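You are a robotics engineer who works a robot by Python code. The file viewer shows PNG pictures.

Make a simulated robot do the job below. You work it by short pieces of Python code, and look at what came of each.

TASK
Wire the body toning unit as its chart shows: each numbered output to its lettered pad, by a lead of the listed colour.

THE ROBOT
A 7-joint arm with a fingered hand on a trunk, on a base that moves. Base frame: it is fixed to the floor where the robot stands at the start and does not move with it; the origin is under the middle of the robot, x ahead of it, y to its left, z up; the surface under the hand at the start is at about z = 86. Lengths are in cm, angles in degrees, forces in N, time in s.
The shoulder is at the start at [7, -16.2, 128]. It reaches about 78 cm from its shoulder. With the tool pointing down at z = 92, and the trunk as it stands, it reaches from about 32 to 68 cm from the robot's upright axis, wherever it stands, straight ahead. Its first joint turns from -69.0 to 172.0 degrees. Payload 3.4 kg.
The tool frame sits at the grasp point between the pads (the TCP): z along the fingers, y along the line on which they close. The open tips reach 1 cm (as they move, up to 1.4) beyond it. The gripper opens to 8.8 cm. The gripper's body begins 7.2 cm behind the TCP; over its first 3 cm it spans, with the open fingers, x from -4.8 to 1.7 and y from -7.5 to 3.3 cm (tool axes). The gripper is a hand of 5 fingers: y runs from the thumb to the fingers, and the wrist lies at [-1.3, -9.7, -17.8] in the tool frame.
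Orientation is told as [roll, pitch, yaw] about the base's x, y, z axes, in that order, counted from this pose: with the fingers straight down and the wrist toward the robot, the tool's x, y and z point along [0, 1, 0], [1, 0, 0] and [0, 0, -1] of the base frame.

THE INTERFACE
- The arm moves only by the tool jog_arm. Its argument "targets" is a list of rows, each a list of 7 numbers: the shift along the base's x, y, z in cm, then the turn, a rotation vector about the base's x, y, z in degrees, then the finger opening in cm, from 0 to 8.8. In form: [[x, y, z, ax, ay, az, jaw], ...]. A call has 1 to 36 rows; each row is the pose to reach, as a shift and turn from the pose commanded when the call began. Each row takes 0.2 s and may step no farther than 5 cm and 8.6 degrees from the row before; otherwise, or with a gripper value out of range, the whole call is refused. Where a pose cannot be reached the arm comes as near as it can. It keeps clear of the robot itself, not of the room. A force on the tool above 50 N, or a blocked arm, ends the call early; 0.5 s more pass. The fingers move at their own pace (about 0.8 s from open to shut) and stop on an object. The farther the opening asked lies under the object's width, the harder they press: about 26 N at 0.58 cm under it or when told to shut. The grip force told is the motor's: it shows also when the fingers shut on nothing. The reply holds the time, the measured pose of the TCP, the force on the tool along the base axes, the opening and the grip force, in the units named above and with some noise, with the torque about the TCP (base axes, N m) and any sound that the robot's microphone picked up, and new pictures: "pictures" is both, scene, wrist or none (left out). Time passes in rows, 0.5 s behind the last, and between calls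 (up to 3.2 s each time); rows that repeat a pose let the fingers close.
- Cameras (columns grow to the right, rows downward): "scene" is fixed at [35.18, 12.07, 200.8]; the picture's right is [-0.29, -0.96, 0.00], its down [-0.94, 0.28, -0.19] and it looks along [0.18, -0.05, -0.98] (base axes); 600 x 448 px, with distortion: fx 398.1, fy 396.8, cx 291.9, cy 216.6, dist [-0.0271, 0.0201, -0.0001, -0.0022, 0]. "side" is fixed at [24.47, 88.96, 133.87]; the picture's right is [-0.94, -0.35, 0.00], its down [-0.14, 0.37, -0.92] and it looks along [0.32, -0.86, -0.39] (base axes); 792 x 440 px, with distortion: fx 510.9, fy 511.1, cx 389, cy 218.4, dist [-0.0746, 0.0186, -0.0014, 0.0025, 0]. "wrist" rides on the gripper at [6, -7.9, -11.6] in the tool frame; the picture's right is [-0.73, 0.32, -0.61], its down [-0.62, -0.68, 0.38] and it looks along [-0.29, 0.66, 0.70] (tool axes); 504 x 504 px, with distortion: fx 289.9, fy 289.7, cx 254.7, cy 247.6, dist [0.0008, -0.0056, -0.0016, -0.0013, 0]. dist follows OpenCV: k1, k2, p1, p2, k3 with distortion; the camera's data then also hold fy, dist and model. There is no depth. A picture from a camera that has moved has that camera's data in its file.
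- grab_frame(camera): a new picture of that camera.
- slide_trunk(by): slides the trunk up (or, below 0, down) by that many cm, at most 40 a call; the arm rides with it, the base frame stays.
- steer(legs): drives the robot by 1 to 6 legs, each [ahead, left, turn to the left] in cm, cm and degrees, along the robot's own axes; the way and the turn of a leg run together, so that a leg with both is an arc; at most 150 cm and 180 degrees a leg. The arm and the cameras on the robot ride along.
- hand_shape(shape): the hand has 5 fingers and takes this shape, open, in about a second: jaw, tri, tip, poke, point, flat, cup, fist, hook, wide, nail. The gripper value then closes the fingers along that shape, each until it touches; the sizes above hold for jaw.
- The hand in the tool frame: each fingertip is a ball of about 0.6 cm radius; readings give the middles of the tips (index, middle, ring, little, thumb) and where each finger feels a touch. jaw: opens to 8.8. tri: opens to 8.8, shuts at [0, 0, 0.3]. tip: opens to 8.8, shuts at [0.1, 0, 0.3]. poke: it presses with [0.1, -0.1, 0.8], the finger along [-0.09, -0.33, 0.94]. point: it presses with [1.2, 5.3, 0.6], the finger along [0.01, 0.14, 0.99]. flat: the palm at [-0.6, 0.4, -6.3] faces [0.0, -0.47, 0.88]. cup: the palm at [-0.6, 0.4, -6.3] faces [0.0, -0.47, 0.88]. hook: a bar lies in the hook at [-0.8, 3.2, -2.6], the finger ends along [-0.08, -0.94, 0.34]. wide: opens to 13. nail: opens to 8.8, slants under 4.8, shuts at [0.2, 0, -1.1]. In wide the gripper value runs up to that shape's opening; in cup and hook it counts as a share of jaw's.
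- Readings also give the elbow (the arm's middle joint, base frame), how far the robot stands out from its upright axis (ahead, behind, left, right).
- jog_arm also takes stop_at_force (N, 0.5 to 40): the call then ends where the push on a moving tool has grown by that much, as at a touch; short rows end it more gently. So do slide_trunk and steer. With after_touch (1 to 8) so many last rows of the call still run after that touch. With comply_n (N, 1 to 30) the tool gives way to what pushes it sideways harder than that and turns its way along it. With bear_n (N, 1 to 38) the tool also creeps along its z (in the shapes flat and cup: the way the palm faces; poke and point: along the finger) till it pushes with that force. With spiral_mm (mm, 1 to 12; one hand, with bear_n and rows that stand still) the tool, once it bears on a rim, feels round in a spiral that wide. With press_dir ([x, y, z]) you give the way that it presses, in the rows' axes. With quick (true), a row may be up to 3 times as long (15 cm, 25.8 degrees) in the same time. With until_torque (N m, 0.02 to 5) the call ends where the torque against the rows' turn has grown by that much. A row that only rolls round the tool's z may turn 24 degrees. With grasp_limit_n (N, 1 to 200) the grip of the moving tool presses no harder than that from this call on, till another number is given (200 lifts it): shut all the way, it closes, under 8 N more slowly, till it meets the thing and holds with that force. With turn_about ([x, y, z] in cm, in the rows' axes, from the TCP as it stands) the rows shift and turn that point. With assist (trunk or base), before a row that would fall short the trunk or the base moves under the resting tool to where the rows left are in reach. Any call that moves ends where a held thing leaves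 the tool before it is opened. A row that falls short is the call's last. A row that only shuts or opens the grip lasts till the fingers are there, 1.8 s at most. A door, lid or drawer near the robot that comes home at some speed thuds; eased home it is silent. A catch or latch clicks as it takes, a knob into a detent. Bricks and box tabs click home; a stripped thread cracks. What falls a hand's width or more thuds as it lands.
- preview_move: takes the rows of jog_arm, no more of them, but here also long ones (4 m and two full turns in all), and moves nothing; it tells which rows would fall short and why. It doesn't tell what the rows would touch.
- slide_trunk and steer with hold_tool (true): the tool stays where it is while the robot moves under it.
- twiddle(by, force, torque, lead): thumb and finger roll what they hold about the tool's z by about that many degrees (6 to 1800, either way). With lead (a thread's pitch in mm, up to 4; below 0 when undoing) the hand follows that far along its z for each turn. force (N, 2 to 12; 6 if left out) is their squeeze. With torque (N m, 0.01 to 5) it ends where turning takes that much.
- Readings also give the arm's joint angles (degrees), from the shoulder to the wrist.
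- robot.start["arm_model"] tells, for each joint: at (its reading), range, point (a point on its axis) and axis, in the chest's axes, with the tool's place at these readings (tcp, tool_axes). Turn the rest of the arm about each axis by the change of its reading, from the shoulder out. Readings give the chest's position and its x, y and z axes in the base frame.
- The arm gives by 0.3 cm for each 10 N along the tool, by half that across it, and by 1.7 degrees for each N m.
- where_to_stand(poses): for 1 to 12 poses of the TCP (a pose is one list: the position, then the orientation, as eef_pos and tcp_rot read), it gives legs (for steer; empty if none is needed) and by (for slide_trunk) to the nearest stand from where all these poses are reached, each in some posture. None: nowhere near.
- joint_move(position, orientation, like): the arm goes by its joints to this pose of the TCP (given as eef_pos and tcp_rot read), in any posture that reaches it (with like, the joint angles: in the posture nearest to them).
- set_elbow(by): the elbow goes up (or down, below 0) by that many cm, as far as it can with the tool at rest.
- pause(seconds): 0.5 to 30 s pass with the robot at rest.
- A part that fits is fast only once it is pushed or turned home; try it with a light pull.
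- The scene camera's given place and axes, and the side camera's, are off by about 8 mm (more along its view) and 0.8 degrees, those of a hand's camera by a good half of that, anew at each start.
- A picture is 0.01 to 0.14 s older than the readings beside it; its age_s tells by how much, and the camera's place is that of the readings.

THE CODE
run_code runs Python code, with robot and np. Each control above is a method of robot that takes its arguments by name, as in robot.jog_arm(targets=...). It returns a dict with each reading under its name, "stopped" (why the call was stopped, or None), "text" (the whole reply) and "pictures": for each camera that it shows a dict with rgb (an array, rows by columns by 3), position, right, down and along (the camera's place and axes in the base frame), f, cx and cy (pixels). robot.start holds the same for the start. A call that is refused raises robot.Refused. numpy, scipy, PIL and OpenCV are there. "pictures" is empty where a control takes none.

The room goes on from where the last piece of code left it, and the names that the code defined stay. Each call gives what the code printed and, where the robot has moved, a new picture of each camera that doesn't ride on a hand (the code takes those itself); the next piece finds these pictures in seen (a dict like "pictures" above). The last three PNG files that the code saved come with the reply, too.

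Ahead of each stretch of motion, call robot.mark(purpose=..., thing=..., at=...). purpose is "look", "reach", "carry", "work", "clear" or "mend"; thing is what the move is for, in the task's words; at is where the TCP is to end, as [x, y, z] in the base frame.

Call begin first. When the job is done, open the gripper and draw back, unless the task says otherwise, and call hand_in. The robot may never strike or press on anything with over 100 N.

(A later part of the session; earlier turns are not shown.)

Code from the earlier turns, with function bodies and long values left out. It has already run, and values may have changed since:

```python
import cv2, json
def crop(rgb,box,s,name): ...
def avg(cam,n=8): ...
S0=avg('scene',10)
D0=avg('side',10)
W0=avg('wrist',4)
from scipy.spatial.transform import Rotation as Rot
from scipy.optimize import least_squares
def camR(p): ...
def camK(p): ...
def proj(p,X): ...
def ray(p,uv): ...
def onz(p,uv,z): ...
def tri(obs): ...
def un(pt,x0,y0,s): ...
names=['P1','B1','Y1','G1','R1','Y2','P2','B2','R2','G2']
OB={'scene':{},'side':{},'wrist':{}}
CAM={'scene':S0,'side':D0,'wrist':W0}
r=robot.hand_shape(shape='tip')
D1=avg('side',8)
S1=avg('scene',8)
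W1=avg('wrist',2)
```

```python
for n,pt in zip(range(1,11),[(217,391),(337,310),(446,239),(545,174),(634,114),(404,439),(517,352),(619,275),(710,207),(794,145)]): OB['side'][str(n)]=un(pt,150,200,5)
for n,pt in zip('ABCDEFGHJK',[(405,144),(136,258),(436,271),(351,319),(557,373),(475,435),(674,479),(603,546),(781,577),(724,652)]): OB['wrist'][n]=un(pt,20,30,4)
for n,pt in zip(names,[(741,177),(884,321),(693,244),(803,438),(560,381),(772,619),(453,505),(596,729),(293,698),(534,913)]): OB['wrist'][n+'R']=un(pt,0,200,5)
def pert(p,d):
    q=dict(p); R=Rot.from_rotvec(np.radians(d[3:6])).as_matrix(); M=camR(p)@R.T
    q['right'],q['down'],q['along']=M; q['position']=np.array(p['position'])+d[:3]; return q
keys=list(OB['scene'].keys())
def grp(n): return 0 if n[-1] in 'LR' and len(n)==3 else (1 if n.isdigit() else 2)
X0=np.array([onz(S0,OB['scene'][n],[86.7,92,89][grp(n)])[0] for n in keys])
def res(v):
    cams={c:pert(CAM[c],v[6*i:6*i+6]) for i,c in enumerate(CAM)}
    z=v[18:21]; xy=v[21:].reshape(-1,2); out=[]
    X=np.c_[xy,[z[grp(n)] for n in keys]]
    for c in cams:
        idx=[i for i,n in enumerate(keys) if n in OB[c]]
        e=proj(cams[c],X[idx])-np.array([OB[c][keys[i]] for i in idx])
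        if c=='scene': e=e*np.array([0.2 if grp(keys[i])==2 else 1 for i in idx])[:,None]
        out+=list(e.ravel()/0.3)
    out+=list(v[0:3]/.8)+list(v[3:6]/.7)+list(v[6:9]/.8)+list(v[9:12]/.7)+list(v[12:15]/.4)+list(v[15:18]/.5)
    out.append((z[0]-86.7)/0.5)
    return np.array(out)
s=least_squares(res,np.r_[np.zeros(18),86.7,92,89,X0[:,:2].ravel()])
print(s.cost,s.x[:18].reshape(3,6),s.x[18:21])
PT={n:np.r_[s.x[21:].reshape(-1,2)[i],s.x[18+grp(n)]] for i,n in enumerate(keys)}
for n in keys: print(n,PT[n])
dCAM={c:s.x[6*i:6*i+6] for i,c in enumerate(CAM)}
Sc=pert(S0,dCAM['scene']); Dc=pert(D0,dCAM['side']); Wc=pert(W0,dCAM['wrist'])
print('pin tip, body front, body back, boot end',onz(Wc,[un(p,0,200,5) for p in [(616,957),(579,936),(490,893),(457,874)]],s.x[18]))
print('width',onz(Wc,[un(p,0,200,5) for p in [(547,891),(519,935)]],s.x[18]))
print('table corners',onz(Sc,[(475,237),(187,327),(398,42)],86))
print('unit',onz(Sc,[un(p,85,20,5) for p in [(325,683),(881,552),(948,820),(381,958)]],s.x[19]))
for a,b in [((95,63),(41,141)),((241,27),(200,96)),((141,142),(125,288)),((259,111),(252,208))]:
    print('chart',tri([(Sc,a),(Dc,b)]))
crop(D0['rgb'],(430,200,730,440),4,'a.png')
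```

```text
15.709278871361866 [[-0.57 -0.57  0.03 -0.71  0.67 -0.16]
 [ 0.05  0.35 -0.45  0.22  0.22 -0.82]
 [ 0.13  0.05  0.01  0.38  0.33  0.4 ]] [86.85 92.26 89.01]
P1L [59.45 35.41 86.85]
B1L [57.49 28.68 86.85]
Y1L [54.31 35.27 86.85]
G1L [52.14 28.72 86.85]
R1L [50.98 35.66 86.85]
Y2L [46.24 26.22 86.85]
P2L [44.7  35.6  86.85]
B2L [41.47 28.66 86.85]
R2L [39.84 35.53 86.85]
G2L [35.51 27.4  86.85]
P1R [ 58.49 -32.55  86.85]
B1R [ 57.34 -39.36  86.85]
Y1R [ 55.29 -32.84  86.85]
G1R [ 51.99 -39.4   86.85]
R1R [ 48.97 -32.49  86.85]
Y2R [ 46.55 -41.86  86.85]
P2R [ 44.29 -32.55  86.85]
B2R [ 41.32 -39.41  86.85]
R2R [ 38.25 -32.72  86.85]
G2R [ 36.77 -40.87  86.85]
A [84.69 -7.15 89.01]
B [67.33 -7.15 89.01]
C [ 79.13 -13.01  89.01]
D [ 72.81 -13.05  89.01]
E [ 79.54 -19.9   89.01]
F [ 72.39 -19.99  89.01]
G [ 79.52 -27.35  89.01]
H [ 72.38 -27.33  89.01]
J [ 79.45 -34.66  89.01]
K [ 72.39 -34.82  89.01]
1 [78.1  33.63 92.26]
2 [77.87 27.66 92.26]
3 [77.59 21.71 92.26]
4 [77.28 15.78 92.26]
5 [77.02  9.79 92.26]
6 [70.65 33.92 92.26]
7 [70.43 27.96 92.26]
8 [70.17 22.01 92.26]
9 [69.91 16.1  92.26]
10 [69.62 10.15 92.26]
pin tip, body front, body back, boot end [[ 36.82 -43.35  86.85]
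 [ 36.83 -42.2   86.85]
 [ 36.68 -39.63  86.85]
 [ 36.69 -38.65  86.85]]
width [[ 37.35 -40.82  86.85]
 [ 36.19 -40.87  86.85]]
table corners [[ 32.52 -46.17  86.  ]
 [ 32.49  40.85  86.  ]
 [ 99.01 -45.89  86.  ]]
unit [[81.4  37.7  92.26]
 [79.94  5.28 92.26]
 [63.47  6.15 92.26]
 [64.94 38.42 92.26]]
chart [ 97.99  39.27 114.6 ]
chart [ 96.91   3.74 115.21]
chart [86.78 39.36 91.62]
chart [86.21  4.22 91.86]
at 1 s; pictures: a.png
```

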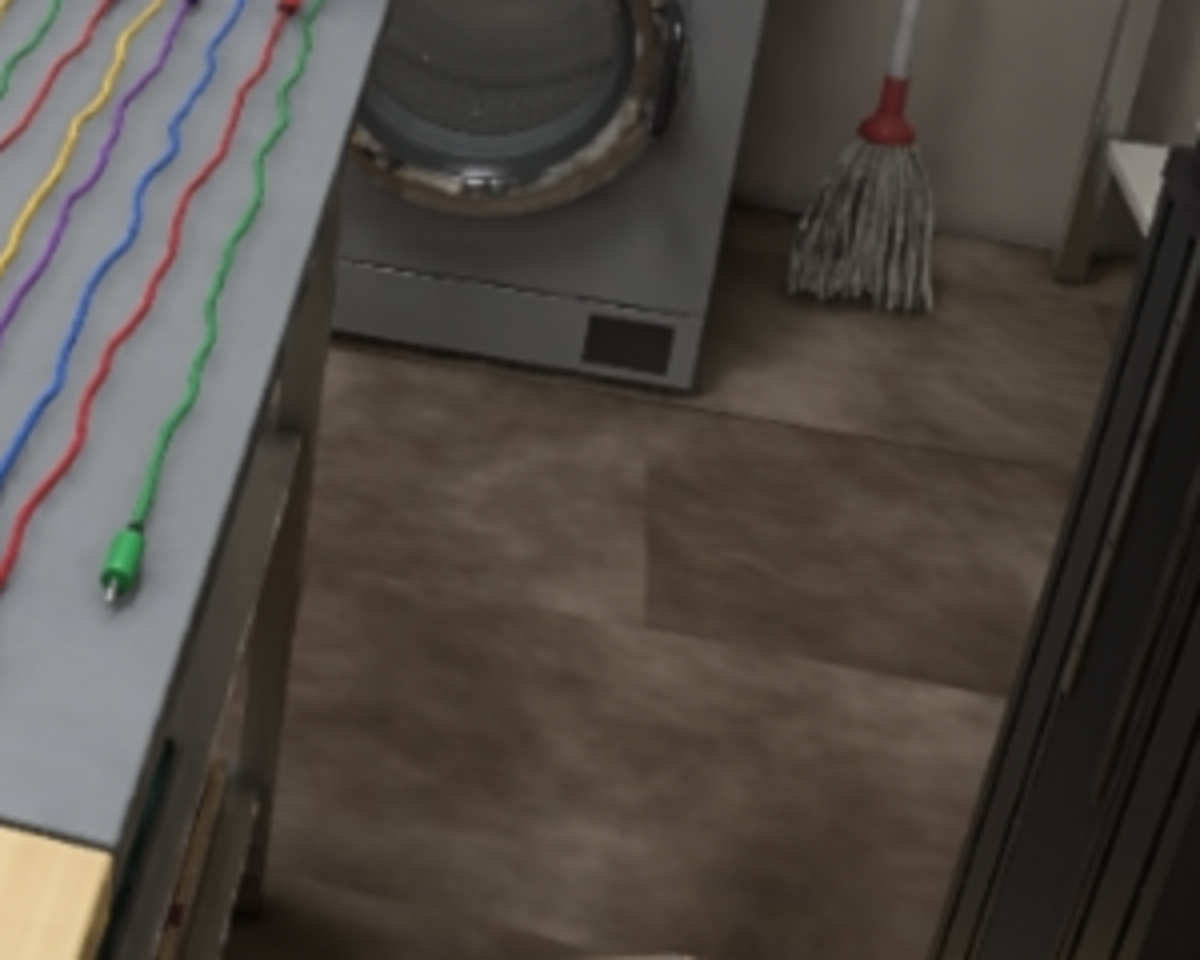

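```python
AM=robot.start['arm_model']
q0=np.array(AM['at']); JP=np.array(AM['point']); JA=np.array(AM['axis']); JA/=np.linalg.norm(JA,axis=1)[:,None]
RNG=np.array(AM['range']); T0=np.array(AM['tcp']); TA=np.array(AM['tool_axes']).T
R0=np.array([[0,1,0],[1,0,0],[0,0,-1.]]).T
print(TA)
def rod(a,t):
    K=np.array([[0,-a[2],a[1]],[a[2],0,-a[0]],[-a[1],a[0],0]]); return np.eye(3)+np.sin(t)*K+(1-np.cos(t))*K@K
def fk(q):
    R=np.eye(3);t=np.zeros(3);ps=[];ax=[]
    for i in range(7):
        ps.append(R@JP[i]+t); ax.append(R@JA[i])
        Ri=rod(JA[i],np.radians(q[i]-q0[i])); t=t+R@(JP[i]-Ri@JP[i]); R=R@Ri
    return R@T0+t,R@TA,np.array(ps),np.array(ax)
def Rz(a): return rod([0,0,1],np.radians(a))
def Rx(a): return rod([1,0,0],np.radians(a))
def Ry(a): return rod([0,1,0],np.radians(a))
def ori(r,p,y): return Rz(y)@Ry(p)@Rx(r)@R0
def rpy(R): return Rot.from_matrix(R@R0.T).as_euler('xyz',degrees=True)
def logR(R): return Rot.from_matrix(R).as_rotvec()
def ik(p,R,stand,qi,m=4,it=60):
    bx,by,h,cz=stand; Rb=Rz(h); pc=Rb.T@(np.array(p)-[bx,by,cz]); Rc=Rb.T@R
    q=np.clip(np.array(qi,float),RNG[:,0]+m,RNG[:,1]-m)
    for k in range(it):
        t,Rr,ps,ax=fk(q); e=np.r_[pc-t,20*logR(Rc@Rr.T)]
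        if np.linalg.norm(e)<0.02: break
        J=np.r_[np.cross(ax,t-ps).T,20*ax.T]
        free=np.ones(7)
        for rep in range(3):
            Jf=J*free; dq=Jf.T@np.linalg.solve(Jf@Jf.T+2*np.eye(6),e)
            hit=((q<=RNG[:,0]+m+1e-6)&(dq<0))|((q>=RNG[:,1]-m-1e-6)&(dq>0))
            if not hit.any(): break
            free[hit]=0
        dq=np.degrees(dq); dq*=min(1,20/max(1e-9,np.abs(dq).max()))
        q=np.clip(q+dq,RNG[:,0]+m,RNG[:,1]-m)
    el=Rb@ps[3]+[bx,by,cz]
    return q,np.linalg.norm(e),el
t,R_,ps,ax=fk(q0); print(t,ps, np.linalg.norm(ps[3]-ps[1]),np.linalg.norm(ps[5]-ps[3]))
import time
t0=time.time()
def best(p,R,stand,seeds=None):
    b=None
    for qi in (seeds or [q0,[0,60,60,60,0,0,0],[30,30,30,50,90,-40,0],[30,30,30,50,-90,40,0]]):
        q,e,el=ik(p,R,stand,qi)
        if b is None or e<b[1]: b=(q,e,el)
        if e<0.05: break
    return b
for stand in [(4,0,0,120),(4,20,0,120),(4,10,30,120),(4,0,60,120),(4,20,40,120),(4,35,30,120),(4,-20,50,120)]:
    print(stand)
    for nm,p,R in [('Lg far',PT['P1L'],ori(40,0,0)),('Lg near',PT['G2L'],ori(40,0,0)),('Rg far',PT['B1R'],ori(-45,0,0)),('Rg near',PT['G2R'],ori(-45,0,0))]:
        q,e,el=best(p,R,stand); print('  ',nm,q.round(),round(e,1),el.round())
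    for n,ro,ys in [('1',-50,[0,30,60,90,120]),('5',-50,[0,30,60,90,120]),('A',45,[30,0,-30,-60,-90]),('J',45,[30,0,-30,-60,-90])]:
        print('  ',n,[(y,round(best(PT[n]+[0,0,1.5],ori(ro,0,y),stand)[1],1)) for y in ys])
print(time.time()-t0)
```

```text
[[-0.  1. -0.]
 [ 1.  0. -0.]
 [-0. -0. -1.]]
[ 38.09 -38.81  -7.24] [[  7.01  -9.2    0.02]
 [  7.01 -15.85   0.04]
 [  5.9  -25.03  -0.66]
 [  5.83 -46.84  -1.01]
 [ 13.7  -46.46   2.99]
 [ 28.41 -40.02  10.55]
 [ 31.72 -40.03   6.15]] 31.030227198652607 26.26789675630693
(4, 0, 0, 120)
   Lg far [ 64. -19. -95.  41.  26. -30. 111.] 4.9 [ 35.  -3. 105.]
   Lg near [ -7. -19. -54. 104. -24. -62.  60.] 0.0 [ 9. -4. 92.]
   Rg far [ 17.  26.  -4.  94. -14. -71. -10.] 0.0 [ 22. -29.  94.]
   Rg near [-26.  27.  17. 132.  -9. -71.  -8.] 0.0 [  2. -31.  95.]
   1 [(0, np.float64(25.0)), (30, np.float64(19.1)), (60, np.float64(14.6)), (90, np.float64(12.1)), (120, np.float64(12.8))]
   5 [(0, np.float64(9.4)), (30, np.float64(3.9)), (60, np.float64(0.0)), (90, np.float64(0.0)), (120, np.float64(4.6))]
   A [(30, np.float64(13.8)), (0, np.float64(8.2)), (-30, np.float64(3.9)), (-60, np.float64(4.4)), (-90, np.float64(8.7))]
   J [(30, np.float64(15.1)), (0, np.float64(10.0)), (-30, np.float64(4.5)), (-60, np.float64(0.2)), (-90, np.float64(1.4))]
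(4, 20, 0, 120)
   Lg far [ 45.   9. -63.  79.  25. -46.  78.] 0.0 [34.  2. 99.]
   Lg near [-18.   2. -29. 135.   6. -67.  39.] 0.0 [ 4.  4. 90.]
   Rg far [ 27.  49. -12.  59.  13. -42. -14.] 0.0 [ 23. -19. 103.]
   Rg near [-46.  61.  29.  98.  13. -37.  11.] 0.0 [  3. -24. 109.]
   1 [(0, np.float64(12.0)), (30, np.float64(6.5)), (60, np.float64(2.2)), (90, np.float64(2.6)), (120, np.float64(6.3))]
   5 [(0, np.float64(3.0)), (30, np.float64(0.0)), (60, np.float64(0.0)), (90, np.float64(0.0)), (120, np.float64(4.1))]
   A [(30, np.float64(17.3)), (0, np.float64(11.6)), (-30, np.float64(6.6)), (-60, np.float64(3.7)), (-90, np.float64(7.0))]
   J [(30, np.float64(23.8)), (0, np.float64(18.9)), (-30, np.float64(15.3)), (-60, np.float64(8.8)), (-90, np.float64(8.7))]
(4, 10, 30, 120)
   Lg far [ 21.  -9.   2.  90.   2. -61.  40.] 0.0 [28. 11. 93.]
   Lg near [-28. -19. -13. 137.  -9. -60.  37.] 0.0 [ 3.  3. 93.]
   Rg far [-46.  55.  39.  88.  11. -50.  18.] 0.0 [ 22. -28. 107.]
   Rg near [-50.  11.  67. 114.  21. -45. -24.] 0.0 [  3. -19. 100.]
   1 [(0, np.float64(9.3)), (30, np.float64(4.3)), (60, np.float64(0.0)), (90, np.float64(0.0)), (120, np.float64(1.4))]
   5 [(0, np.float64(0.0)), (30, np.float64(0.0)), (60, np.float64(0.0)), (90, np.float64(0.0)), (120, np.float64(0.0))]
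   A [(30, np.float64(11.1)), (0, np.float64(5.8)), (-30, np.float64(0.0)), (-60, np.float64(0.0)), (-90, np.float64(0.0))]
   J [(30, np.float64(17.7)), (0, np.float64(12.8)), (-30, np.float64(8.0)), (-60, np.float64(1.0)), (-90, np.float64(0.0))]
(4, 0, 60, 120)
   Lg far [ 24.  -6.  33.  95.  -4. -61.  37.] 0.0 [27. 12. 93.]
   Lg near [-20. -19.   0. 136. -23. -62.  59.] 0.0 [ 9. -3. 92.]
   Rg far [-47.  18.  74.  98.   7. -56.  -4.] 0.0 [ 21. -25. 100.]
   Rg near [-41. -19.  96. 119.  26. -48. -38.] 0.0 [  5. -15.  97.]
   1 [(0, np.float64(8.7)), (30, np.float64(3.0)), (60, np.float64(0.0)), (90, np.float64(0.0)), (120, np.float64(0.0))]
   5 [(0, np.float64(0.0)), (30, np.float64(0.0)), (60, np.float64(0.0)), (90, np.float64(0.0)), (120, np.float64(0.0))]
   A [(30, np.float64(8.9)), (0, np.float64(1.9)), (-30, np.float64(0.0)), (-60, np.float64(0.0)), (-90, np.float64(0.0))]
   J [(30, np.float64(15.6)), (0, np.float64(9.9)), (-30, np.float64(3.6)), (-60, np.float64(0.0)), (-90, np.float64(0.0))]
(4, 20, 40, 120)
   Lg far [  7.   6.  18. 109.  18. -68.  38.] 0.0 [27. 14. 90.]
   Lg near [-40. -19.  20. 140.  34. -48.  14.] 3.2 [ 1.  8. 96.]
   Rg far [-41.  46.  65.  58.  31. -32. -28.] 0.0 [ 26. -14. 105.]
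   Rg near [-50.  14.  87.  83.  49. -37. -58.] 0.0 [  9. -10. 101.]
   1 [(0, np.float64(3.0)), (30, np.float64(0.0)), (60, np.float64(0.0)), (90, np.float64(0.0)), (120, np.float64(0.0))]
   5 [(0, np.float64(0.0)), (30, np.float64(0.0)), (60, np.float64(0.0)), (90, np.float64(0.0)), (120, np.float64(0.0))]
   A [(30, np.float64(13.3)), (0, np.float64(8.4)), (-30, np.float64(1.8)), (-60, np.float64(0.0)), (-90, np.float64(0.0))]
   J [(30, np.float64(22.0)), (0, np.float64(17.2)), (-30, np.float64(12.1)), (-60, np.float64(9.5)), (-90, np.float64(5.9))]
(4, 35, 30, 120)
   Lg far [ -1.  22.  18. 109.  40. -64.  34.] 0.0 [26. 15. 92.]
   Lg near [-46.  -3.  40. 140.  63. -58.   8.] 1.0 [-0. 14. 97.]
   Rg far [  -8.   67.   31.    9.  102.  -18. -101.] 6.6 [ 30.  -1. 109.]
   Rg near [ -40.   56.  105.   12. -101.   35.   56.] 0.8 [ 23.  -4. 110.]
   1 [(0, np.float64(0.0)), (30, np.float64(0.0)), (60, np.float64(0.0)), (90, np.float64(0.0)), (120, np.float64(0.0))]
   5 [(0, np.float64(0.0)), (30, np.float64(0.0)), (60, np.float64(0.0)), (90, np.float64(0.0)), (120, np.float64(3.5))]
   A [(30, np.float64(19.8)), (0, np.float64(13.6)), (-30, np.float64(11.8)), (-60, np.float64(3.9)), (-90, np.float64(3.2))]
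   J [(30, np.float64(30.4)), (0, np.float64(25.8)), (-30, np.float64(22.6)), (-60, np.float64(17.1)), (-90, np.float64(13.9))]
(4, -20, 50, 120)
   Lg far [  67.  -10.   68.    7. -103.  -21.   94.] 3.0 [ 33.   1. 108.]
   Lg near [ 17. -19. -22.  88. -39. -66.  88.] 0.0 [ 19. -10.  93.]
   Rg far [  0.   1.  56. 120. -31. -75. -26.] 0.0 [ 24. -25.  89.]
   Rg near [-52.  -6.  24. 140. -45. -77.  23.] 3.6 [  5. -41.  99.]
   1 [(0, np.float64(22.1)), (30, np.float64(17.6)), (60, np.float64(12.6)), (90, np.float64(10.2)), (120, np.float64(12.5))]
   5 [(0, np.float64(8.4)), (30, np.float64(2.4)), (60, np.float64(0.0)), (90, np.float64(0.0)), (120, np.float64(0.0))]
   A [(30, np.float64(6.3)), (0, np.float64(0.1)), (-30, np.float64(0.0)), (-60, np.float64(0.0)), (-90, np.float64(2.4))]
   J [(30, np.float64(6.3)), (0, np.float64(0.0)), (-30, np.float64(0.0)), (-60, np.float64(0.0)), (-90, np.float64(0.0))]
12.40835976600647
at 1 s; pictures: none, as the robot has not moved
```

```python
def swivel_solutions(p,R,stand,n=24):
    bx,by,h,cz=stand; Rb=Rz(h); pc=Rb.T@(np.array(p)-[bx,by,cz]); Rc=Rb.T@R
    w=pc+Rc@(TA.T@(JP[5]-T0)); return np.linalg.norm(w-JP[1])
def ikopt(p,R,stand,qi=None,elz=108):
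    bx,by,h,cz=stand; Rb=Rz(h); pc=Rb.T@(np.array(p)-[bx,by,cz]); Rc=Rb.T@R
    mid=RNG.mean(1); half=(RNG[:,1]-RNG[:,0])/2
    def f(q):
        t,Rr,ps,ax=fk(q); mg=half-np.abs(q-mid)
        return np.r_[10*(pc-t),200*logR(Rc@Rr.T),np.maximum(0,30-mg)/10,max(0,elz-(ps[3][2]+cz))/3]
    s=least_squares(f,np.clip(q0 if qi is None else qi,RNG[:,0]+1,RNG[:,1]-1),bounds=(RNG[:,0],RNG[:,1]),max_nfev=40)
    q=s.x; t,Rr,ps,ax=fk(q)
    return q,np.linalg.norm(s.fun[:6])/10,(half-np.abs(q-mid)).min(),Rb@ps[3]+[bx,by,cz]
Lset=[('P1L',PT['P1L'],ori(40,0,0)),('R2L',PT['R2L'],ori(40,0,0)),('G2L',PT['G2L'],ori(40,0,0)),('1',PT['1']+[0,0,5],ori(-50,0,60)),('10',PT['10']+[0,0,1.5],ori(-50,0,60)),('5',PT['5']+[0,0,1.5],ori(-50,0,60))]
Rset=[('B1R',PT['B1R'],ori(-45,0,0)),('P1R',PT['P1R'],ori(-45,0,0)),('R2R',PT['R2R'],ori(-45,0,0)),('G2R',PT['G2R'],ori(-45,0,0)),('A',PT['A']+[0,0,1.5],ori(45,0,-55)),('B',PT['B']+[0,0,1.5],ori(45,0,-55)),('J',PT['J']+[0,0,1.5],ori(45,0,-55))]
t0=time.time()
for stand in [(4,0,60,122),(4,5,45,122),(4,5,35,122),(4,10,45,122),(4,0,45,122),(4,20,30,122),(4,20,45,122),(4,-10,45,122),(4,-10,30,122),(4,3,50,128),(4,3,50,115)]:
    out=[]
    for nm,p,R in Lset+Rset:
        q,e,mg,el=ikopt(p,R,stand,[0,30,50,80,0,-40,0]); out.append(f"{nm}:{'X%.1f'%e if e>.1 else '%d'%mg}/{el[2]:.0f}")
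    print(stand,' '.join(out))
print(time.time()-t0)
```

```text
(4, 0, 60, 122) P1L:26/101 R2L:0/93 G2L:3/94 1:27/107 10:18/117 5:29/111 B1R:12/104 P1R:13/104 R2R:6/105 G2R:5/105 A:40/108 B:18/104 J:29/108
(4, 5, 45, 122) P1L:29/104 R2L:0/94 G2L:2/95 1:29/108 10:18/110 5:30/108 B1R:16/105 P1R:17/106 R2R:7/105 G2R:8/104 A:42/108 B:17/108 J:X0.3/111
(4, 5, 35, 122) P1L:32/106 R2L:0/94 G2L:0/95 1:X0.1/115 10:17/107 5:29/107 B1R:21/106 P1R:13/107 R2R:9/104 G2R:9/104 A:32/108 B:14/108 J:19/109
(4, 10, 45, 122) P1L:29/102 R2L:0/94 G2L:4/94 1:23/106 10:25/114 5:34/108 B1R:17/105 P1R:17/105 R2R:8/104 G2R:10/104 A:44/108 B:22/107 J:X2.8/112
(4, 0, 45, 122) P1L:30/106 R2L:0/94 G2L:0/94 1:X0.5/115 10:14/108 5:26/108 B1R:16/105 P1R:8/106 R2R:7/104 G2R:7/105 A:36/108 B:9/107 J:43/108
(4, 20, 30, 122) P1L:35/102 R2L:8/93 G2L:1/102 1:26/108 10:33/108 5:42/108 B1R:30/108 P1R:28/108 R2R:11/104 G2R:13/104 A:29/108 B:35/108 J:X7.5/112
(4, 20, 45, 122) P1L:35/107 R2L:6/102 G2L:X0.3/105 1:22/109 10:32/108 5:43/108 B1R:24/106 P1R:20/105 R2R:11/104 G2R:13/104 A:35/108 B:19/106 J:X8.5/112
(4, -10, 45, 122) P1L:33/104 R2L:4/101 G2L:0/94 1:X6.4/115 10:9/105 5:23/104 B1R:2/106 P1R:20/109 R2R:0/100 G2R:6/105 A:28/106 B:0/100 J:31/108
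(4, -10, 30, 122) P1L:X0.8/110 R2L:12/105 G2L:0/94 1:X10.1/115 10:14/103 5:31/108 B1R:0/98 P1R:0/100 R2R:1/96 G2R:3/102 A:25/106 B:0/96 J:34/104
(4, 3, 50, 128) P1L:36/102 R2L:19/97 G2L:23/98 1:29/113 10:24/108 5:35/108 B1R:25/107 P1R:24/107 R2R:12/107 G2R:13/106 A:46/108 B:23/108 J:X1.8/114
(4, 3, 50, 115) P1L:18/98 R2L:0/87 G2L:X0.1/87 1:21/109 10:14/110 5:26/110 B1R:3/103 P1R:27/108 R2R:0/101 G2R:0/102 A:42/108 B:17/112 J:24/105
13.073946952819824
at 1 s; pictures: none, as the robot has not moved
```

```python
LAST=r
LOG=[]
def show(r,keys=('time','eef_pos','tcp_rot','ft_force','torque','finger_gap','grip_force','stopped')):
    print(' | '.join(f"{k}={r.get(k)}" for k in keys))
def upd(r):
    global LAST; LAST=r; LOG.append({k:v for k,v in r.items() if k!='pictures'}); return r
def leg_to(x,y,h):
    bx,by,bh=LAST['robot x, y, heading']; d=Rz(-bh)@[x-bx,y-by,0]; th=np.radians(h-bh)
    V=np.eye(2) if abs(th)<1e-4 else np.array([[np.sin(th),-(1-np.cos(th))],[1-np.cos(th),np.sin(th)]])/th
    a=np.linalg.solve(V,d[:2]); return [float(a[0]),float(a[1]),float(h-bh)]
lg=leg_to(3.3,14,42); print(lg)
robot.mark(purpose='reach',thing='purple lead, plug for output 5',at=[59.5,35.4,87])
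r=upd(robot.steer(legs=[lg])); print(r['text'])
W2=avg('wrist',3); crop(W2['rgb'],(0,0,504,504),2,'a.png')
```

```text
[8.445797735705796, 12.132914165928067, 42.1]
time: 3.1
eef_pos: [58.28, 10.81, 120.57]
tcp_rot: [0.0, 0.1, 42.6]
ft_force: [-0.1, -0.1, 0.2]
torque: [-0.02, -0.01, 0.01]
finger_gap: 8.82
grip_force: 0.0
shape: tip
fingertips: [[0.1, 4.9, 0.2], [-0.67, -0.5, -3.92], [-2.04, -0.59, -4.75], [-3.13, -0.62, -5.2], [0.04, -4.9, 0.08]]
joint angles: [-57.0, 81.8, 83.9, 119.2, 85.6, -80.9, 21.2]
elbow: [39.66, -16.85, 126.93]
trunk travel left (down, up): [-76.6, 17.4]
robot x, y, heading: [3.79, 14.18, 42.6]
stands out: [43.9, 26.1, 26.1, 53.2]
chest position: [3.74, 14.05, 127.88]
chest axes: [[0.7372, 0.6756, -0.0014], [-0.6756, 0.7372, 0.001], [0.0017, 0.0002, 1.0]]
at 3 s; pictures: scene, side, a.png
```

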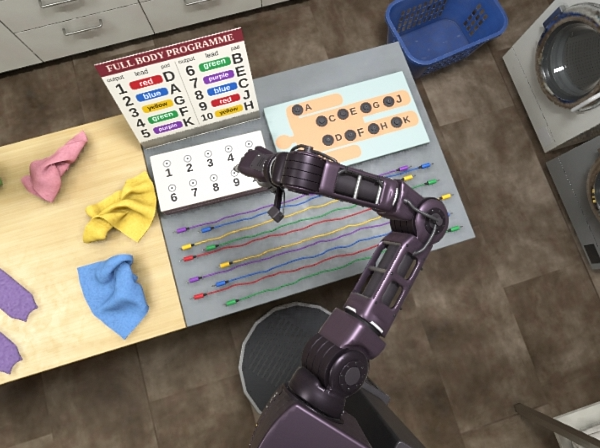

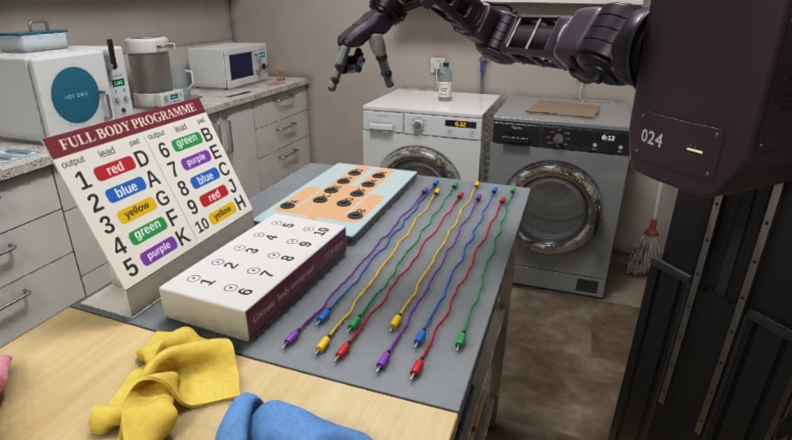

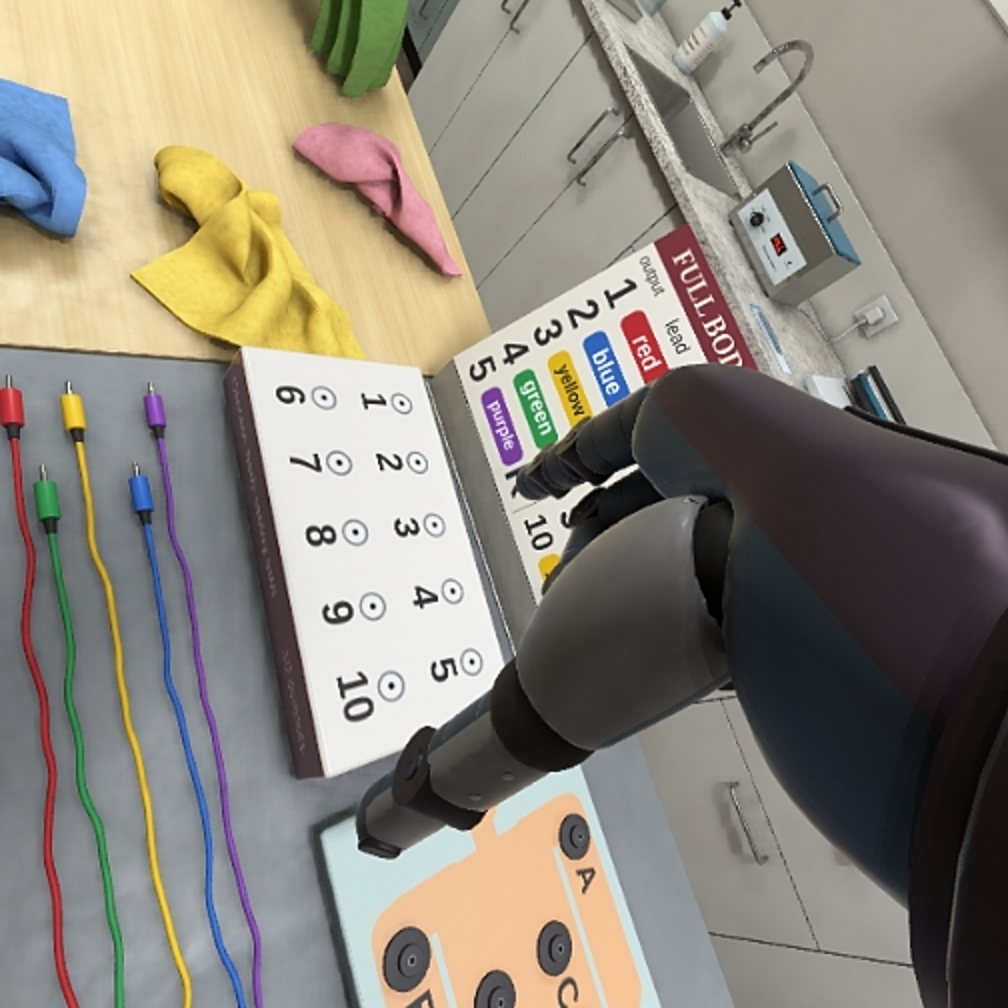

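```python
from scipy.interpolate import CubicSpline, PchipInterpolator
from scipy import ndimage as ndi
def cur(): return np.array(LAST['eef_pos'],float), ori(*LAST['tcp_rot'])
JAW=8.8
def plan(wps,vmax=4.2,wmax=7.5,nmin=2,jaw=None,jaw_span=(0,1),start=None):
    """rows (relative) along a smooth path through waypoints [(p,R),...]"""
    p0,Rs=start or cur()
    P=[np.r_[np.zeros(3),np.zeros(3)]]
    for p,R in wps: P.append(np.r_[np.array(p)-p0,np.degrees(logR(R@Rs.T))])
    P=np.array(P); d=np.diff(P,axis=0)
    L=np.maximum(np.maximum(np.linalg.norm(d[:,:3],axis=1)/vmax,np.linalg.norm(d[:,3:],axis=1)/wmax),1e-3)
    s=np.r_[0,np.cumsum(L)]
    f=PchipInterpolator(s,P,axis=0) if len(P)>2 else (lambda u: np.outer(np.atleast_1d(u)/s[-1],P[1]))
    u=np.linspace(0,s[-1],400); Q=f(u); RQ=Rot.from_rotvec(np.radians(Q[:,3:]))
    dl=np.maximum(np.linalg.norm(np.diff(Q[:,:3],axis=0),axis=1)/vmax,np.degrees((RQ[1:]*RQ[:-1].inv()).magnitude())/wmax)+1e-9
    c=np.r_[0,np.cumsum(dl)]; n=max(nmin,int(np.ceil(c[-1]+1.6)))
    w=np.ones(n)
    if n>=5: w[0]=.45;w[1]=.85;w[-1]=.35;w[-2]=.75
    elif n>=3: w[0]=.7;w[-1]=.5
    t=np.cumsum(w)/w.sum(); Q=f(np.interp(t*c[-1],c,u))
    j=JAW if jaw is None else jaw
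    a=np.clip((np.arange(1,n+1)/n-jaw_span[0])/(jaw_span[1]-jaw_span[0]),0,1)
    return np.c_[Q,JAW+(j-JAW)*a]
def jog(rows,**k):
    global JAW
    rows=np.asarray(rows,float); r=upd(robot.jog_arm(targets=rows.round(4).tolist(),**k)); JAW=float(rows[-1][6]); return r
def prev(rows):
    r=robot.preview_move(targets=np.asarray(rows).round(3).tolist()); print(r['text']); return r
def dot(p,uv,rad=3,search=3):
    g=np.asarray(p['rgb'],float).mean(2); gs=ndi.gaussian_filter(g,0.8)
    x,y=int(round(uv[0])),int(round(uv[1]))
    w=gs[y-search:y+search+1,x-search:x+search+1]; iy,ix=np.unravel_index(w.argmin(),w.shape); x+=ix-search;y+=iy-search
    w=g[y-rad:y+rad+1,x-rad:x+rad+1]; bg=np.percentile(w,70); a=np.clip(bg-w-0.2*(bg-w.min()),0,None)
    yy,xx=np.mgrid[-rad:rad+1,-rad:rad+1]; return np.array([x+(a*xx).sum()/a.sum(),y+(a*yy).sum()/a.sum()])
def pertc(p,d):
    q=dict(p); M=camR(p); q['position']=np.array(p['position'])+M.T@d[:3]
    M2=Rot.from_rotvec(np.radians(d[3:6])).as_matrix().T@M; q['right'],q['down'],q['along']=M2; return q
VIEWS=[(W0,dict(OB['wrist']))]
o={}
for n,pt in zip(range(1,11),[(401,403),(417,463),(434,525),(452,591),(471,662),(323,398),(339,463),(355,532),(372,606),(391,686)]): o[str(n)]=dot(W2,un(pt,0,0,2),2,1)
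for n,pt in {'A':(577,837),'B':(411,960),'C':(559,949),'P1L':(154,410),'B1L':(141,493),'Y1L':(73,411),'G1L':(46,499),'R1L':(11,407)}.items(): o[n]=np.array(un(pt,0,0,2))
VIEWS.append((W2,o))
Mw=camR(W0); dW=np.r_[Mw@dCAM['wrist'][:3],Mw@dCAM['wrist'][3:]]
for n in o: print(n,(proj(pertc(W2,dW),PT[n])[0]-o[n]).round(1))
PP=np.array([0.07,0,0.25])
Rg=ori(40,0,0); tgt=PT['P1L']-Rg@PP
rows=plan([(tgt+[-1,-3,12],Rg)],jaw=2.4); print(rows); prev(rows)
prev([np.r_[tgt-cur()[0],np.degrees(logR(Rg@cur()[1].T)),2.4]])
```

```text
1 [2.9 0.6]
2 [2.8 0.6]
3 [2.5 0.4]
4 [2.  0.2]
5 [1.7 0.4]
6 [3.2 0.7]
7 [3.1 0.5]
8 [2.8 0.2]
9 [ 2.4 -0.3]
10 [ 1.9 -0.4]
A [ 1.3 -0.8]
B [-0.  -1.9]
C [-0.3 -1.2]
P1L [4.4 0.6]
B1L [ 3.6 -0.3]
Y1L [4.5 0.2]
G1L [ 4.9 -0.8]
R1L [ 5.2 -0.8]
[[  0.01   1.15  -1.16   2.04   0.79  -2.19   8.16]
 [  0.03   3.31  -3.34   5.9    2.29  -6.32   7.52]
 [  0.05   5.86  -5.91  10.45   4.04 -11.19   6.88]
 [  0.07   8.4   -8.48  14.99   5.8  -16.05   6.24]
 [  0.09  10.95 -11.05  19.53   7.56 -20.92   5.6 ]
 [  0.11  13.49 -13.61  24.07   9.32 -25.78   4.96]
 [  0.13  16.04 -16.18  28.61  11.08 -30.64   4.32]
 [  0.15  18.59 -18.75  33.15  12.83 -35.51   3.68]
 [  0.16  20.5  -20.68  36.56  14.15 -39.16   3.04]
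 [  0.17  21.39 -21.58  38.15  14.77 -40.86   2.4 ]]
would fall short: row 9, 10 (row 9: joint 1, 7 at its end (1 is at the shoulder); short by 0.6 cm and 1.0 degrees; another posture of the arm reaches the last pose; with assist the robot looks for a place from which the rows are in reach)
fingertips at the last pose, as now bent (base frame): [[63.2, 32.4, 98.9], [57.9, 29.1, 101.6], [57.7, 27.5, 101.3], [57.6, 26.5, 101.0], [53.3, 32.2, 99.0]]
would fall short: row 1 (row 1: joint 1, 7 at its end (1 is at the shoulder); short by 12.2 cm and 17.0 degrees; another posture of the arm reaches the last pose; with assist the robot looks for a place from which the rows are in reach)
fingertips at the last pose, as now bent (base frame): [[64.2, 35.4, 86.9], [58.9, 32.1, 89.6], [58.7, 30.5, 89.3], [58.6, 29.5, 89.0], [54.3, 35.2, 87.0]]
at 3 s; pictures: scene, side
```

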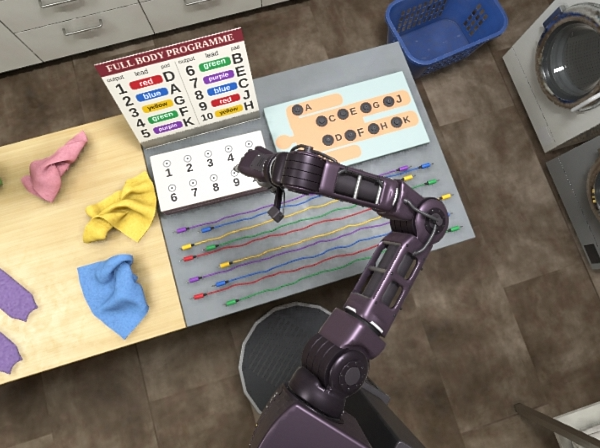

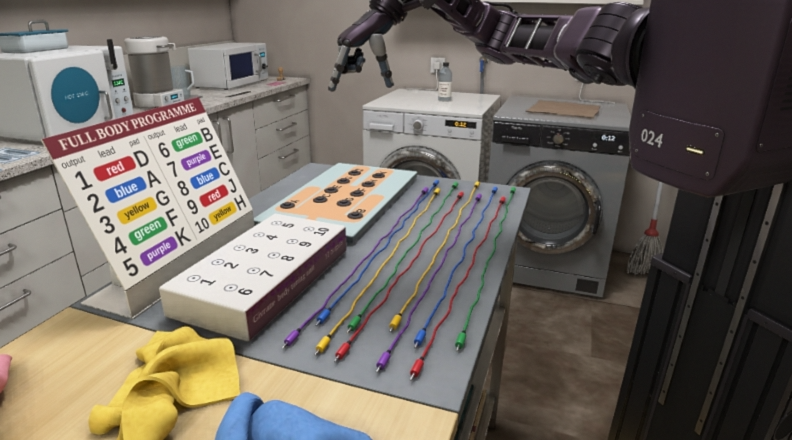

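```python
def stand():
    c=LAST['chest position']; return (c[0],c[1],LAST['robot x, y, heading'][2],c[2])
def manifold(p,R,st,qi,step=12):
    bx,by,h,cz=st; Rb=Rz(h); pc=Rb.T@(np.array(p)-[bx,by,cz]); Rc=Rb.T@R
    q,e,mg,el=ikopt(p,R,st,qi); out=[]
    for sg in (1,-1):
        qq=q.copy(); nv=None; seq=[]
        for k in range(25):
            for _ in range(4):
                t,Rr,ps,ax=fk(qq); J=np.r_[np.cross(ax,t-ps).T,20*ax.T]; qq+=np.degrees(np.linalg.pinv(J)@np.r_[pc-t,20*logR(Rc@Rr.T)])
            if (qq<RNG[:,0]-3).any() or (qq>RNG[:,1]+3).any(): break
            seq.append((qq.copy(),Rb@ps[3]+[bx,by,cz]))
            n=np.linalg.svd(J)[2][-1]
            n=n*(sg*np.sign(n[2]) if nv is None else np.sign(n@nv)); nv=n; qq=qq+n*step
        out=out+seq if sg==1 else seq[:0:-1]+out
    return out
for nm,p,R in [('pre',tgt+[-1,-3,12],Rg),('grasp',tgt,Rg),('ins5',PT['5']+[0,0,1.6],ori(-50,0,60)),('ins5 y30',PT['5']+[0,0,1.6],ori(-50,0,30)),('ins1',PT['1']+[0,0,1.6],ori(-50,0,60))]:
    print(nm)
    for q,el in manifold(p,R,stand(),[0,30,50,80,0,-40,0],20): print('  ',q.round(),el.round())
```

```text
pre
   [ 103.   58. -144.  115.    3.  -46.  169.] [ 50.   1. 130.]
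   [  94.   63. -131.  115.    6.  -47.  159.] [ 49.  -1. 127.]
   [  83.   66. -117.  115.    9.  -48.  150.] [ 49.  -3. 125.]
   [  72.   68. -102.  115.   11.  -49.  143.] [ 48.  -4. 123.]
   [ 60.  68. -88. 115.  13. -50. 136.] [ 47.  -5. 121.]
   [ 48.  67. -73. 115.  14. -51. 130.] [ 47.  -5. 119.]
   [ 37.  65. -59. 115.  16. -52. 123.] [ 46.  -6. 117.]
   [ 26.  61. -45. 115.  18. -54. 114.] [ 44.  -6. 114.]
   [ 18.  56. -31. 115.  19. -57. 105.] [ 42.  -6. 111.]
   [ 12.  48. -19. 115.  20. -60.  93.] [ 40.  -5. 107.]
   [  8.  38.  -9. 115.  20. -64.  81.] [ 37.  -2. 104.]
   [  7.  27.   0. 115.  19. -69.  68.] [ 34.   1. 101.]
   [  8.  16.   9. 115.  17. -73.  55.] [31.  5. 99.]
   [ 11.   5.  18. 115.  14. -76.  42.] [28. 10. 98.]
   [ 15.  -6.  27. 115.  10. -79.  29.] [26. 16. 99.]
   [ 21. -15.  37. 115.   7. -81.  16.] [ 25.  21. 100.]
   [ 29. -23.  48. 115.   3. -82.   4.] [ 25.  25. 103.]
grasp
   [  70.   49. -121.   91.   -9.  -42.  173.] [ 49.   5. 119.]
   [  61.   52. -107.   91.   -7.  -41.  162.] [ 48.   3. 117.]
   [ 51.  53. -93.  91.  -5. -40. 152.] [ 47.   1. 115.]
   [ 42.  52. -79.  91.  -3. -40. 141.] [ 46.   0. 113.]
   [ 33.  50. -65.  91.  -0. -40. 130.] [ 44.  -1. 110.]
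   [ 25.  47. -52.  91.   3. -40. 119.] [ 42.  -1. 108.]
   [ 18.  42. -39.  91.   5. -40. 107.] [ 40.  -1. 106.]
   [ 13.  36. -27.  91.   8. -41.  93.] [ 37.  -0. 103.]
   [  9.  28. -16.  91.  10. -43.  79.] [ 34.   2. 101.]
   [  7.  20.  -5.  91.  12. -45.  65.] [32.  4. 99.]
   [  7.  11.   5.  91.  13. -47.  51.] [29.  7. 98.]
   [  9.   2.  15.  91.  13. -50.  37.] [26. 11. 98.]
   [ 12.  -7.  26.  91.  13. -52.  23.] [25. 15. 98.]
   [ 17. -15.  38.  91.  12. -55.  10.] [ 24.  19. 100.]
   [ 24. -21.  50.  91.  10. -57.  -2.] [ 24.  23. 102.]
   [ 32. -26.  63.  91.   8. -58. -14.] [ 24.  26. 104.]
ins5
   [  91.   67. -141.   82.   -9.  -34.   72.] [ 48.  -4. 126.]
   [  82.   71. -127.   82.   -7.  -34.   62.] [ 48.  -6. 124.]
   [  71.   72. -112.   82.   -5.  -33.   54.] [ 47.  -7. 123.]
   [ 60.  73. -97.  82.  -2. -33.  47.] [ 46.  -7. 122.]
   [ 49.  73. -82.  82.  -0. -33.  40.] [ 46.  -8. 121.]
   [ 38.  72. -67.  82.   2. -33.  33.] [ 45.  -8. 119.]
   [ 28.  70. -52.  82.   4. -33.  25.] [ 44.  -9. 118.]
   [ 19.  67. -38.  82.   7. -34.  15.] [ 43.  -9. 116.]
   [ 12.  63. -25.  82.  10. -34.   4.] [ 42.  -9. 114.]
   [  8.  56. -13.  82.  13. -36.  -9.] [ 41.  -8. 111.]
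   [  6.  49.  -1.  82.  15. -38. -24.] [ 39.  -7. 108.]
   [  7.  41.   9.  82.  17. -41. -38.] [ 38.  -4. 105.]
   [ 10.  32.  19.  82.  18. -44. -53.] [ 36.  -1. 103.]
   [ 14.  24.  29.  82.  17. -47. -67.] [ 36.   3. 102.]
   [ 19.  16.  39.  82.  15. -50. -81.] [ 35.   7. 101.]
   [ 26.   9.  50.  82.  13. -53. -94.] [ 36.  12. 102.]
   [  34.    4.   61.   82.   10.  -55. -107.] [ 36.  16. 103.]
   [  42.    1.   73.   82.    6.  -56. -120.] [ 37.  19. 106.]
   [  51.   -1.   85.   82.    3.  -57. -132.] [ 39.  22. 109.]
   [  60.   -1.   97.   82.   -1.  -57. -145.] [ 41.  23. 112.]
   [  69.    1.  109.   82.   -5.  -57. -158.] [ 43.  24. 116.]
   [  77.    5.  120.   82.   -8.  -55. -170.] [ 45.  23. 120.]
ins5 y30
   [  91.   53. -144.   76.   27.  -55.   70.] [ 50.   3. 126.]
   [  84.   57. -129.   76.   23.  -58.   62.] [ 50.   1. 124.]
   [  75.   60. -114.   76.   20.  -60.   56.] [ 49.  -0. 122.]
   [ 65.  61. -98.  76.  16. -62.  49.] [ 48.  -1. 120.]
   [ 55.  61. -82.  76.  12. -64.  43.] [ 48.  -2. 118.]
   [ 45.  60. -67.  76.   9. -65.  37.] [ 47.  -3. 116.]
   [ 36.  57. -51.  76.   4. -65.  30.] [ 46.  -3. 114.]
   [ 29.  53. -36.  76.  -1. -66.  22.] [ 44.  -2. 112.]
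   [ 24.  47. -21.  76.  -6. -65.  13.] [ 43.  -1. 109.]
   [ 21.  39.  -8.  76. -13. -64.   3.] [ 41.   1. 106.]
   [ 21.  30.   5.  76. -19. -61.  -8.] [ 39.   4. 104.]
   [ 22.  22.  17.  76. -25. -57. -19.] [ 38.   7. 103.]
   [ 26.  14.  29.  76. -30. -52. -30.] [ 37.  11. 102.]
   [ 31.   6.  41.  76. -34. -47. -42.] [ 36.  15. 103.]
   [ 37.   1.  53.  76. -37. -41. -53.] [ 36.  19. 104.]
   [ 44.  -4.  65.  76. -39. -35. -65.] [ 37.  22. 107.]
   [ 51.  -6.  76.  76. -38. -30. -78.] [ 37.  24. 109.]
   [ 58.  -7.  87.  76. -34. -25. -92.] [ 38.  26. 112.]
   [  64.   -7.   96.   76.  -28.  -21. -107.] [ 39.  27. 114.]
   [  69.   -6.  104.   76.  -20.  -19. -123.] [ 40.  27. 116.]
   [  73.   -5.  111.   76.  -11.  -18. -139.] [ 41.  27. 118.]
   [  77.   -3.  117.   76.   -2.  -17. -154.] [ 42.  27. 120.]
   [  80.   -1.  123.   76.    8.  -17. -170.] [ 43.  26. 121.]
ins1
   [  84.   28. -140.   53.   27.  -35.   59.] [ 49.  16. 123.]
   [  79.   32. -124.   53.   23.  -38.   49.] [ 49.  15. 121.]
   [  73.   35. -109.   53.   19.  -40.   39.] [ 49.  13. 119.]
   [ 67.  36. -93.  53.  14. -42.  30.] [ 48.  12. 117.]
   [ 60.  35. -77.  53.  10. -43.  21.] [ 48.  12. 115.]
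   [ 54.  33. -62.  53.   5. -44.  12.] [ 47.  12. 113.]
   [ 49.  30. -46.  53.  -1. -44.   2.] [ 45.  12. 111.]
   [ 45.  25. -31.  53.  -6. -44.  -8.] [ 44.  13. 109.]
   [ 42.  20. -16.  53. -12. -42. -18.] [ 42.  15. 108.]
   [ 41.  14.  -2.  53. -17. -41. -29.] [ 41.  17. 107.]
   [ 42.   7.  12.  53. -22. -38. -40.] [ 39.  19. 107.]
   [ 44.   1.  26.  53. -27. -35. -51.] [ 38.  21. 107.]
   [ 47.  -4.  40.  53. -31. -31. -63.] [ 37.  24. 108.]
   [ 52.  -8.  54.  53. -33. -28. -75.] [ 37.  26. 110.]
   [ 57. -11.  68.  53. -34. -24. -88.] [ 37.  27. 112.]
   [  62.  -12.   81.   53.  -32.  -21. -102.] [ 37.  28. 114.]
   [  67.  -13.   92.   53.  -29.  -18. -116.] [ 38.  29. 116.]
   [  71.  -12.  103.   53.  -23.  -16. -132.] [ 38.  29. 117.]
   [  74.  -11.  111.   53.  -16.  -14. -147.] [ 39.  29. 119.]
   [  77.  -10.  119.   53.   -7.  -13. -163.] [ 40.  29. 120.]
at 3 s; pictures: none, as the robot has not moved
```

```python
pre=tgt+[-1,-3,13]
qa=np.array(LAST['joint angles']); qb,e,el=ik(pre,Rg,stand(),[12,48,-19,115,20,-60,93]); print(qb,e)
st=stand(); ok=True
for a in np.linspace(0,1,9):
    t,Rr,ps,ax=fk(qa+(qb-qa)*a); W=lambda x: Rz(st[2])@x+[st[0],st[1],st[3]]
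    print(W(t).round(),W(t+Rr@[6.4,-8.8,-12.5]).round(),W(ps[5]).round(),W(ps[3]).round())
    ok&=W(t)[2]>97 and W(t)[0]<78
if ok:
    r=upd(robot.joint_move(position=pre.tolist(),orientation=[40,0,0],like=qb.tolist())); print(r['text'])
    W3=avg('wrist',3); crop(W3['rgb'],(0,0,504,504),2,'a.png')
```

```text
[ 12.5   48.26 -19.03 116.25  20.94 -62.04  93.28] 0.018792440855779403
[ 58.  11. 121.] [ 47.  10. 133.] [ 52.   4. 138.] [ 40. -16. 127.]
[ 60.  10. 118.] [ 49.  10. 130.] [ 53.   2. 135.] [ 39. -17. 125.]
[ 62.   9. 114.] [ 51.  10. 127.] [ 53.   2. 131.] [ 38. -17. 122.]
[ 62.   9. 110.] [ 53.  11. 124.] [ 54.   2. 127.] [ 38. -17. 119.]
[ 63.  11. 107.] [ 54.  13. 121.] [ 54.   4. 123.] [ 37. -15. 116.]
[ 63.  15. 104.] [ 54.  16. 118.] [ 53.   7. 120.] [ 38. -14. 114.]
[ 62.  20. 101.] [ 54.  20. 115.] [ 52.  10. 116.] [ 38. -11. 111.]
[ 61.  26. 100.] [ 52.  24. 114.] [ 51.  15. 114.] [ 39.  -8. 109.]
[ 58.  32. 100.] [ 50.  29. 114.] [ 49.  20. 113.] [ 40.  -5. 108.]
time: 6.6
eef_pos: [58.47, 32.31, 100.05]
tcp_rot: [40.1, 0.0, 0.1]
ft_force: [0.1, -0.5, 0.0]
torque: [0.03, 0.02, 0.02]
finger_gap: 8.82
grip_force: 0.1
shape: tip
fingertips: [[0.1, 4.9, 0.2], [-0.67, -0.5, -3.92], [-2.04, -0.59, -4.75], [-3.13, -0.62, -5.2], [0.04, -4.9, 0.08]]
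joint angles: [12.4, 46.0, -17.7, 116.1, 20.5, -63.1, 90.9]
elbow: [39.71, -4.08, 106.96]
trunk travel left (down, up): [-76.6, 17.4]
robot x, y, heading: [3.79, 14.17, 42.6]
stands out: [57.5, 26.1, 26.1, 45.6]
chest position: [3.71, 13.91, 128.14]
chest axes: [[0.7367, 0.6762, -0.0003], [-0.6762, 0.7367, 0.0019], [0.0015, -0.0012, 1.0]]
at 7 s; pictures: scene, side, a.png
```

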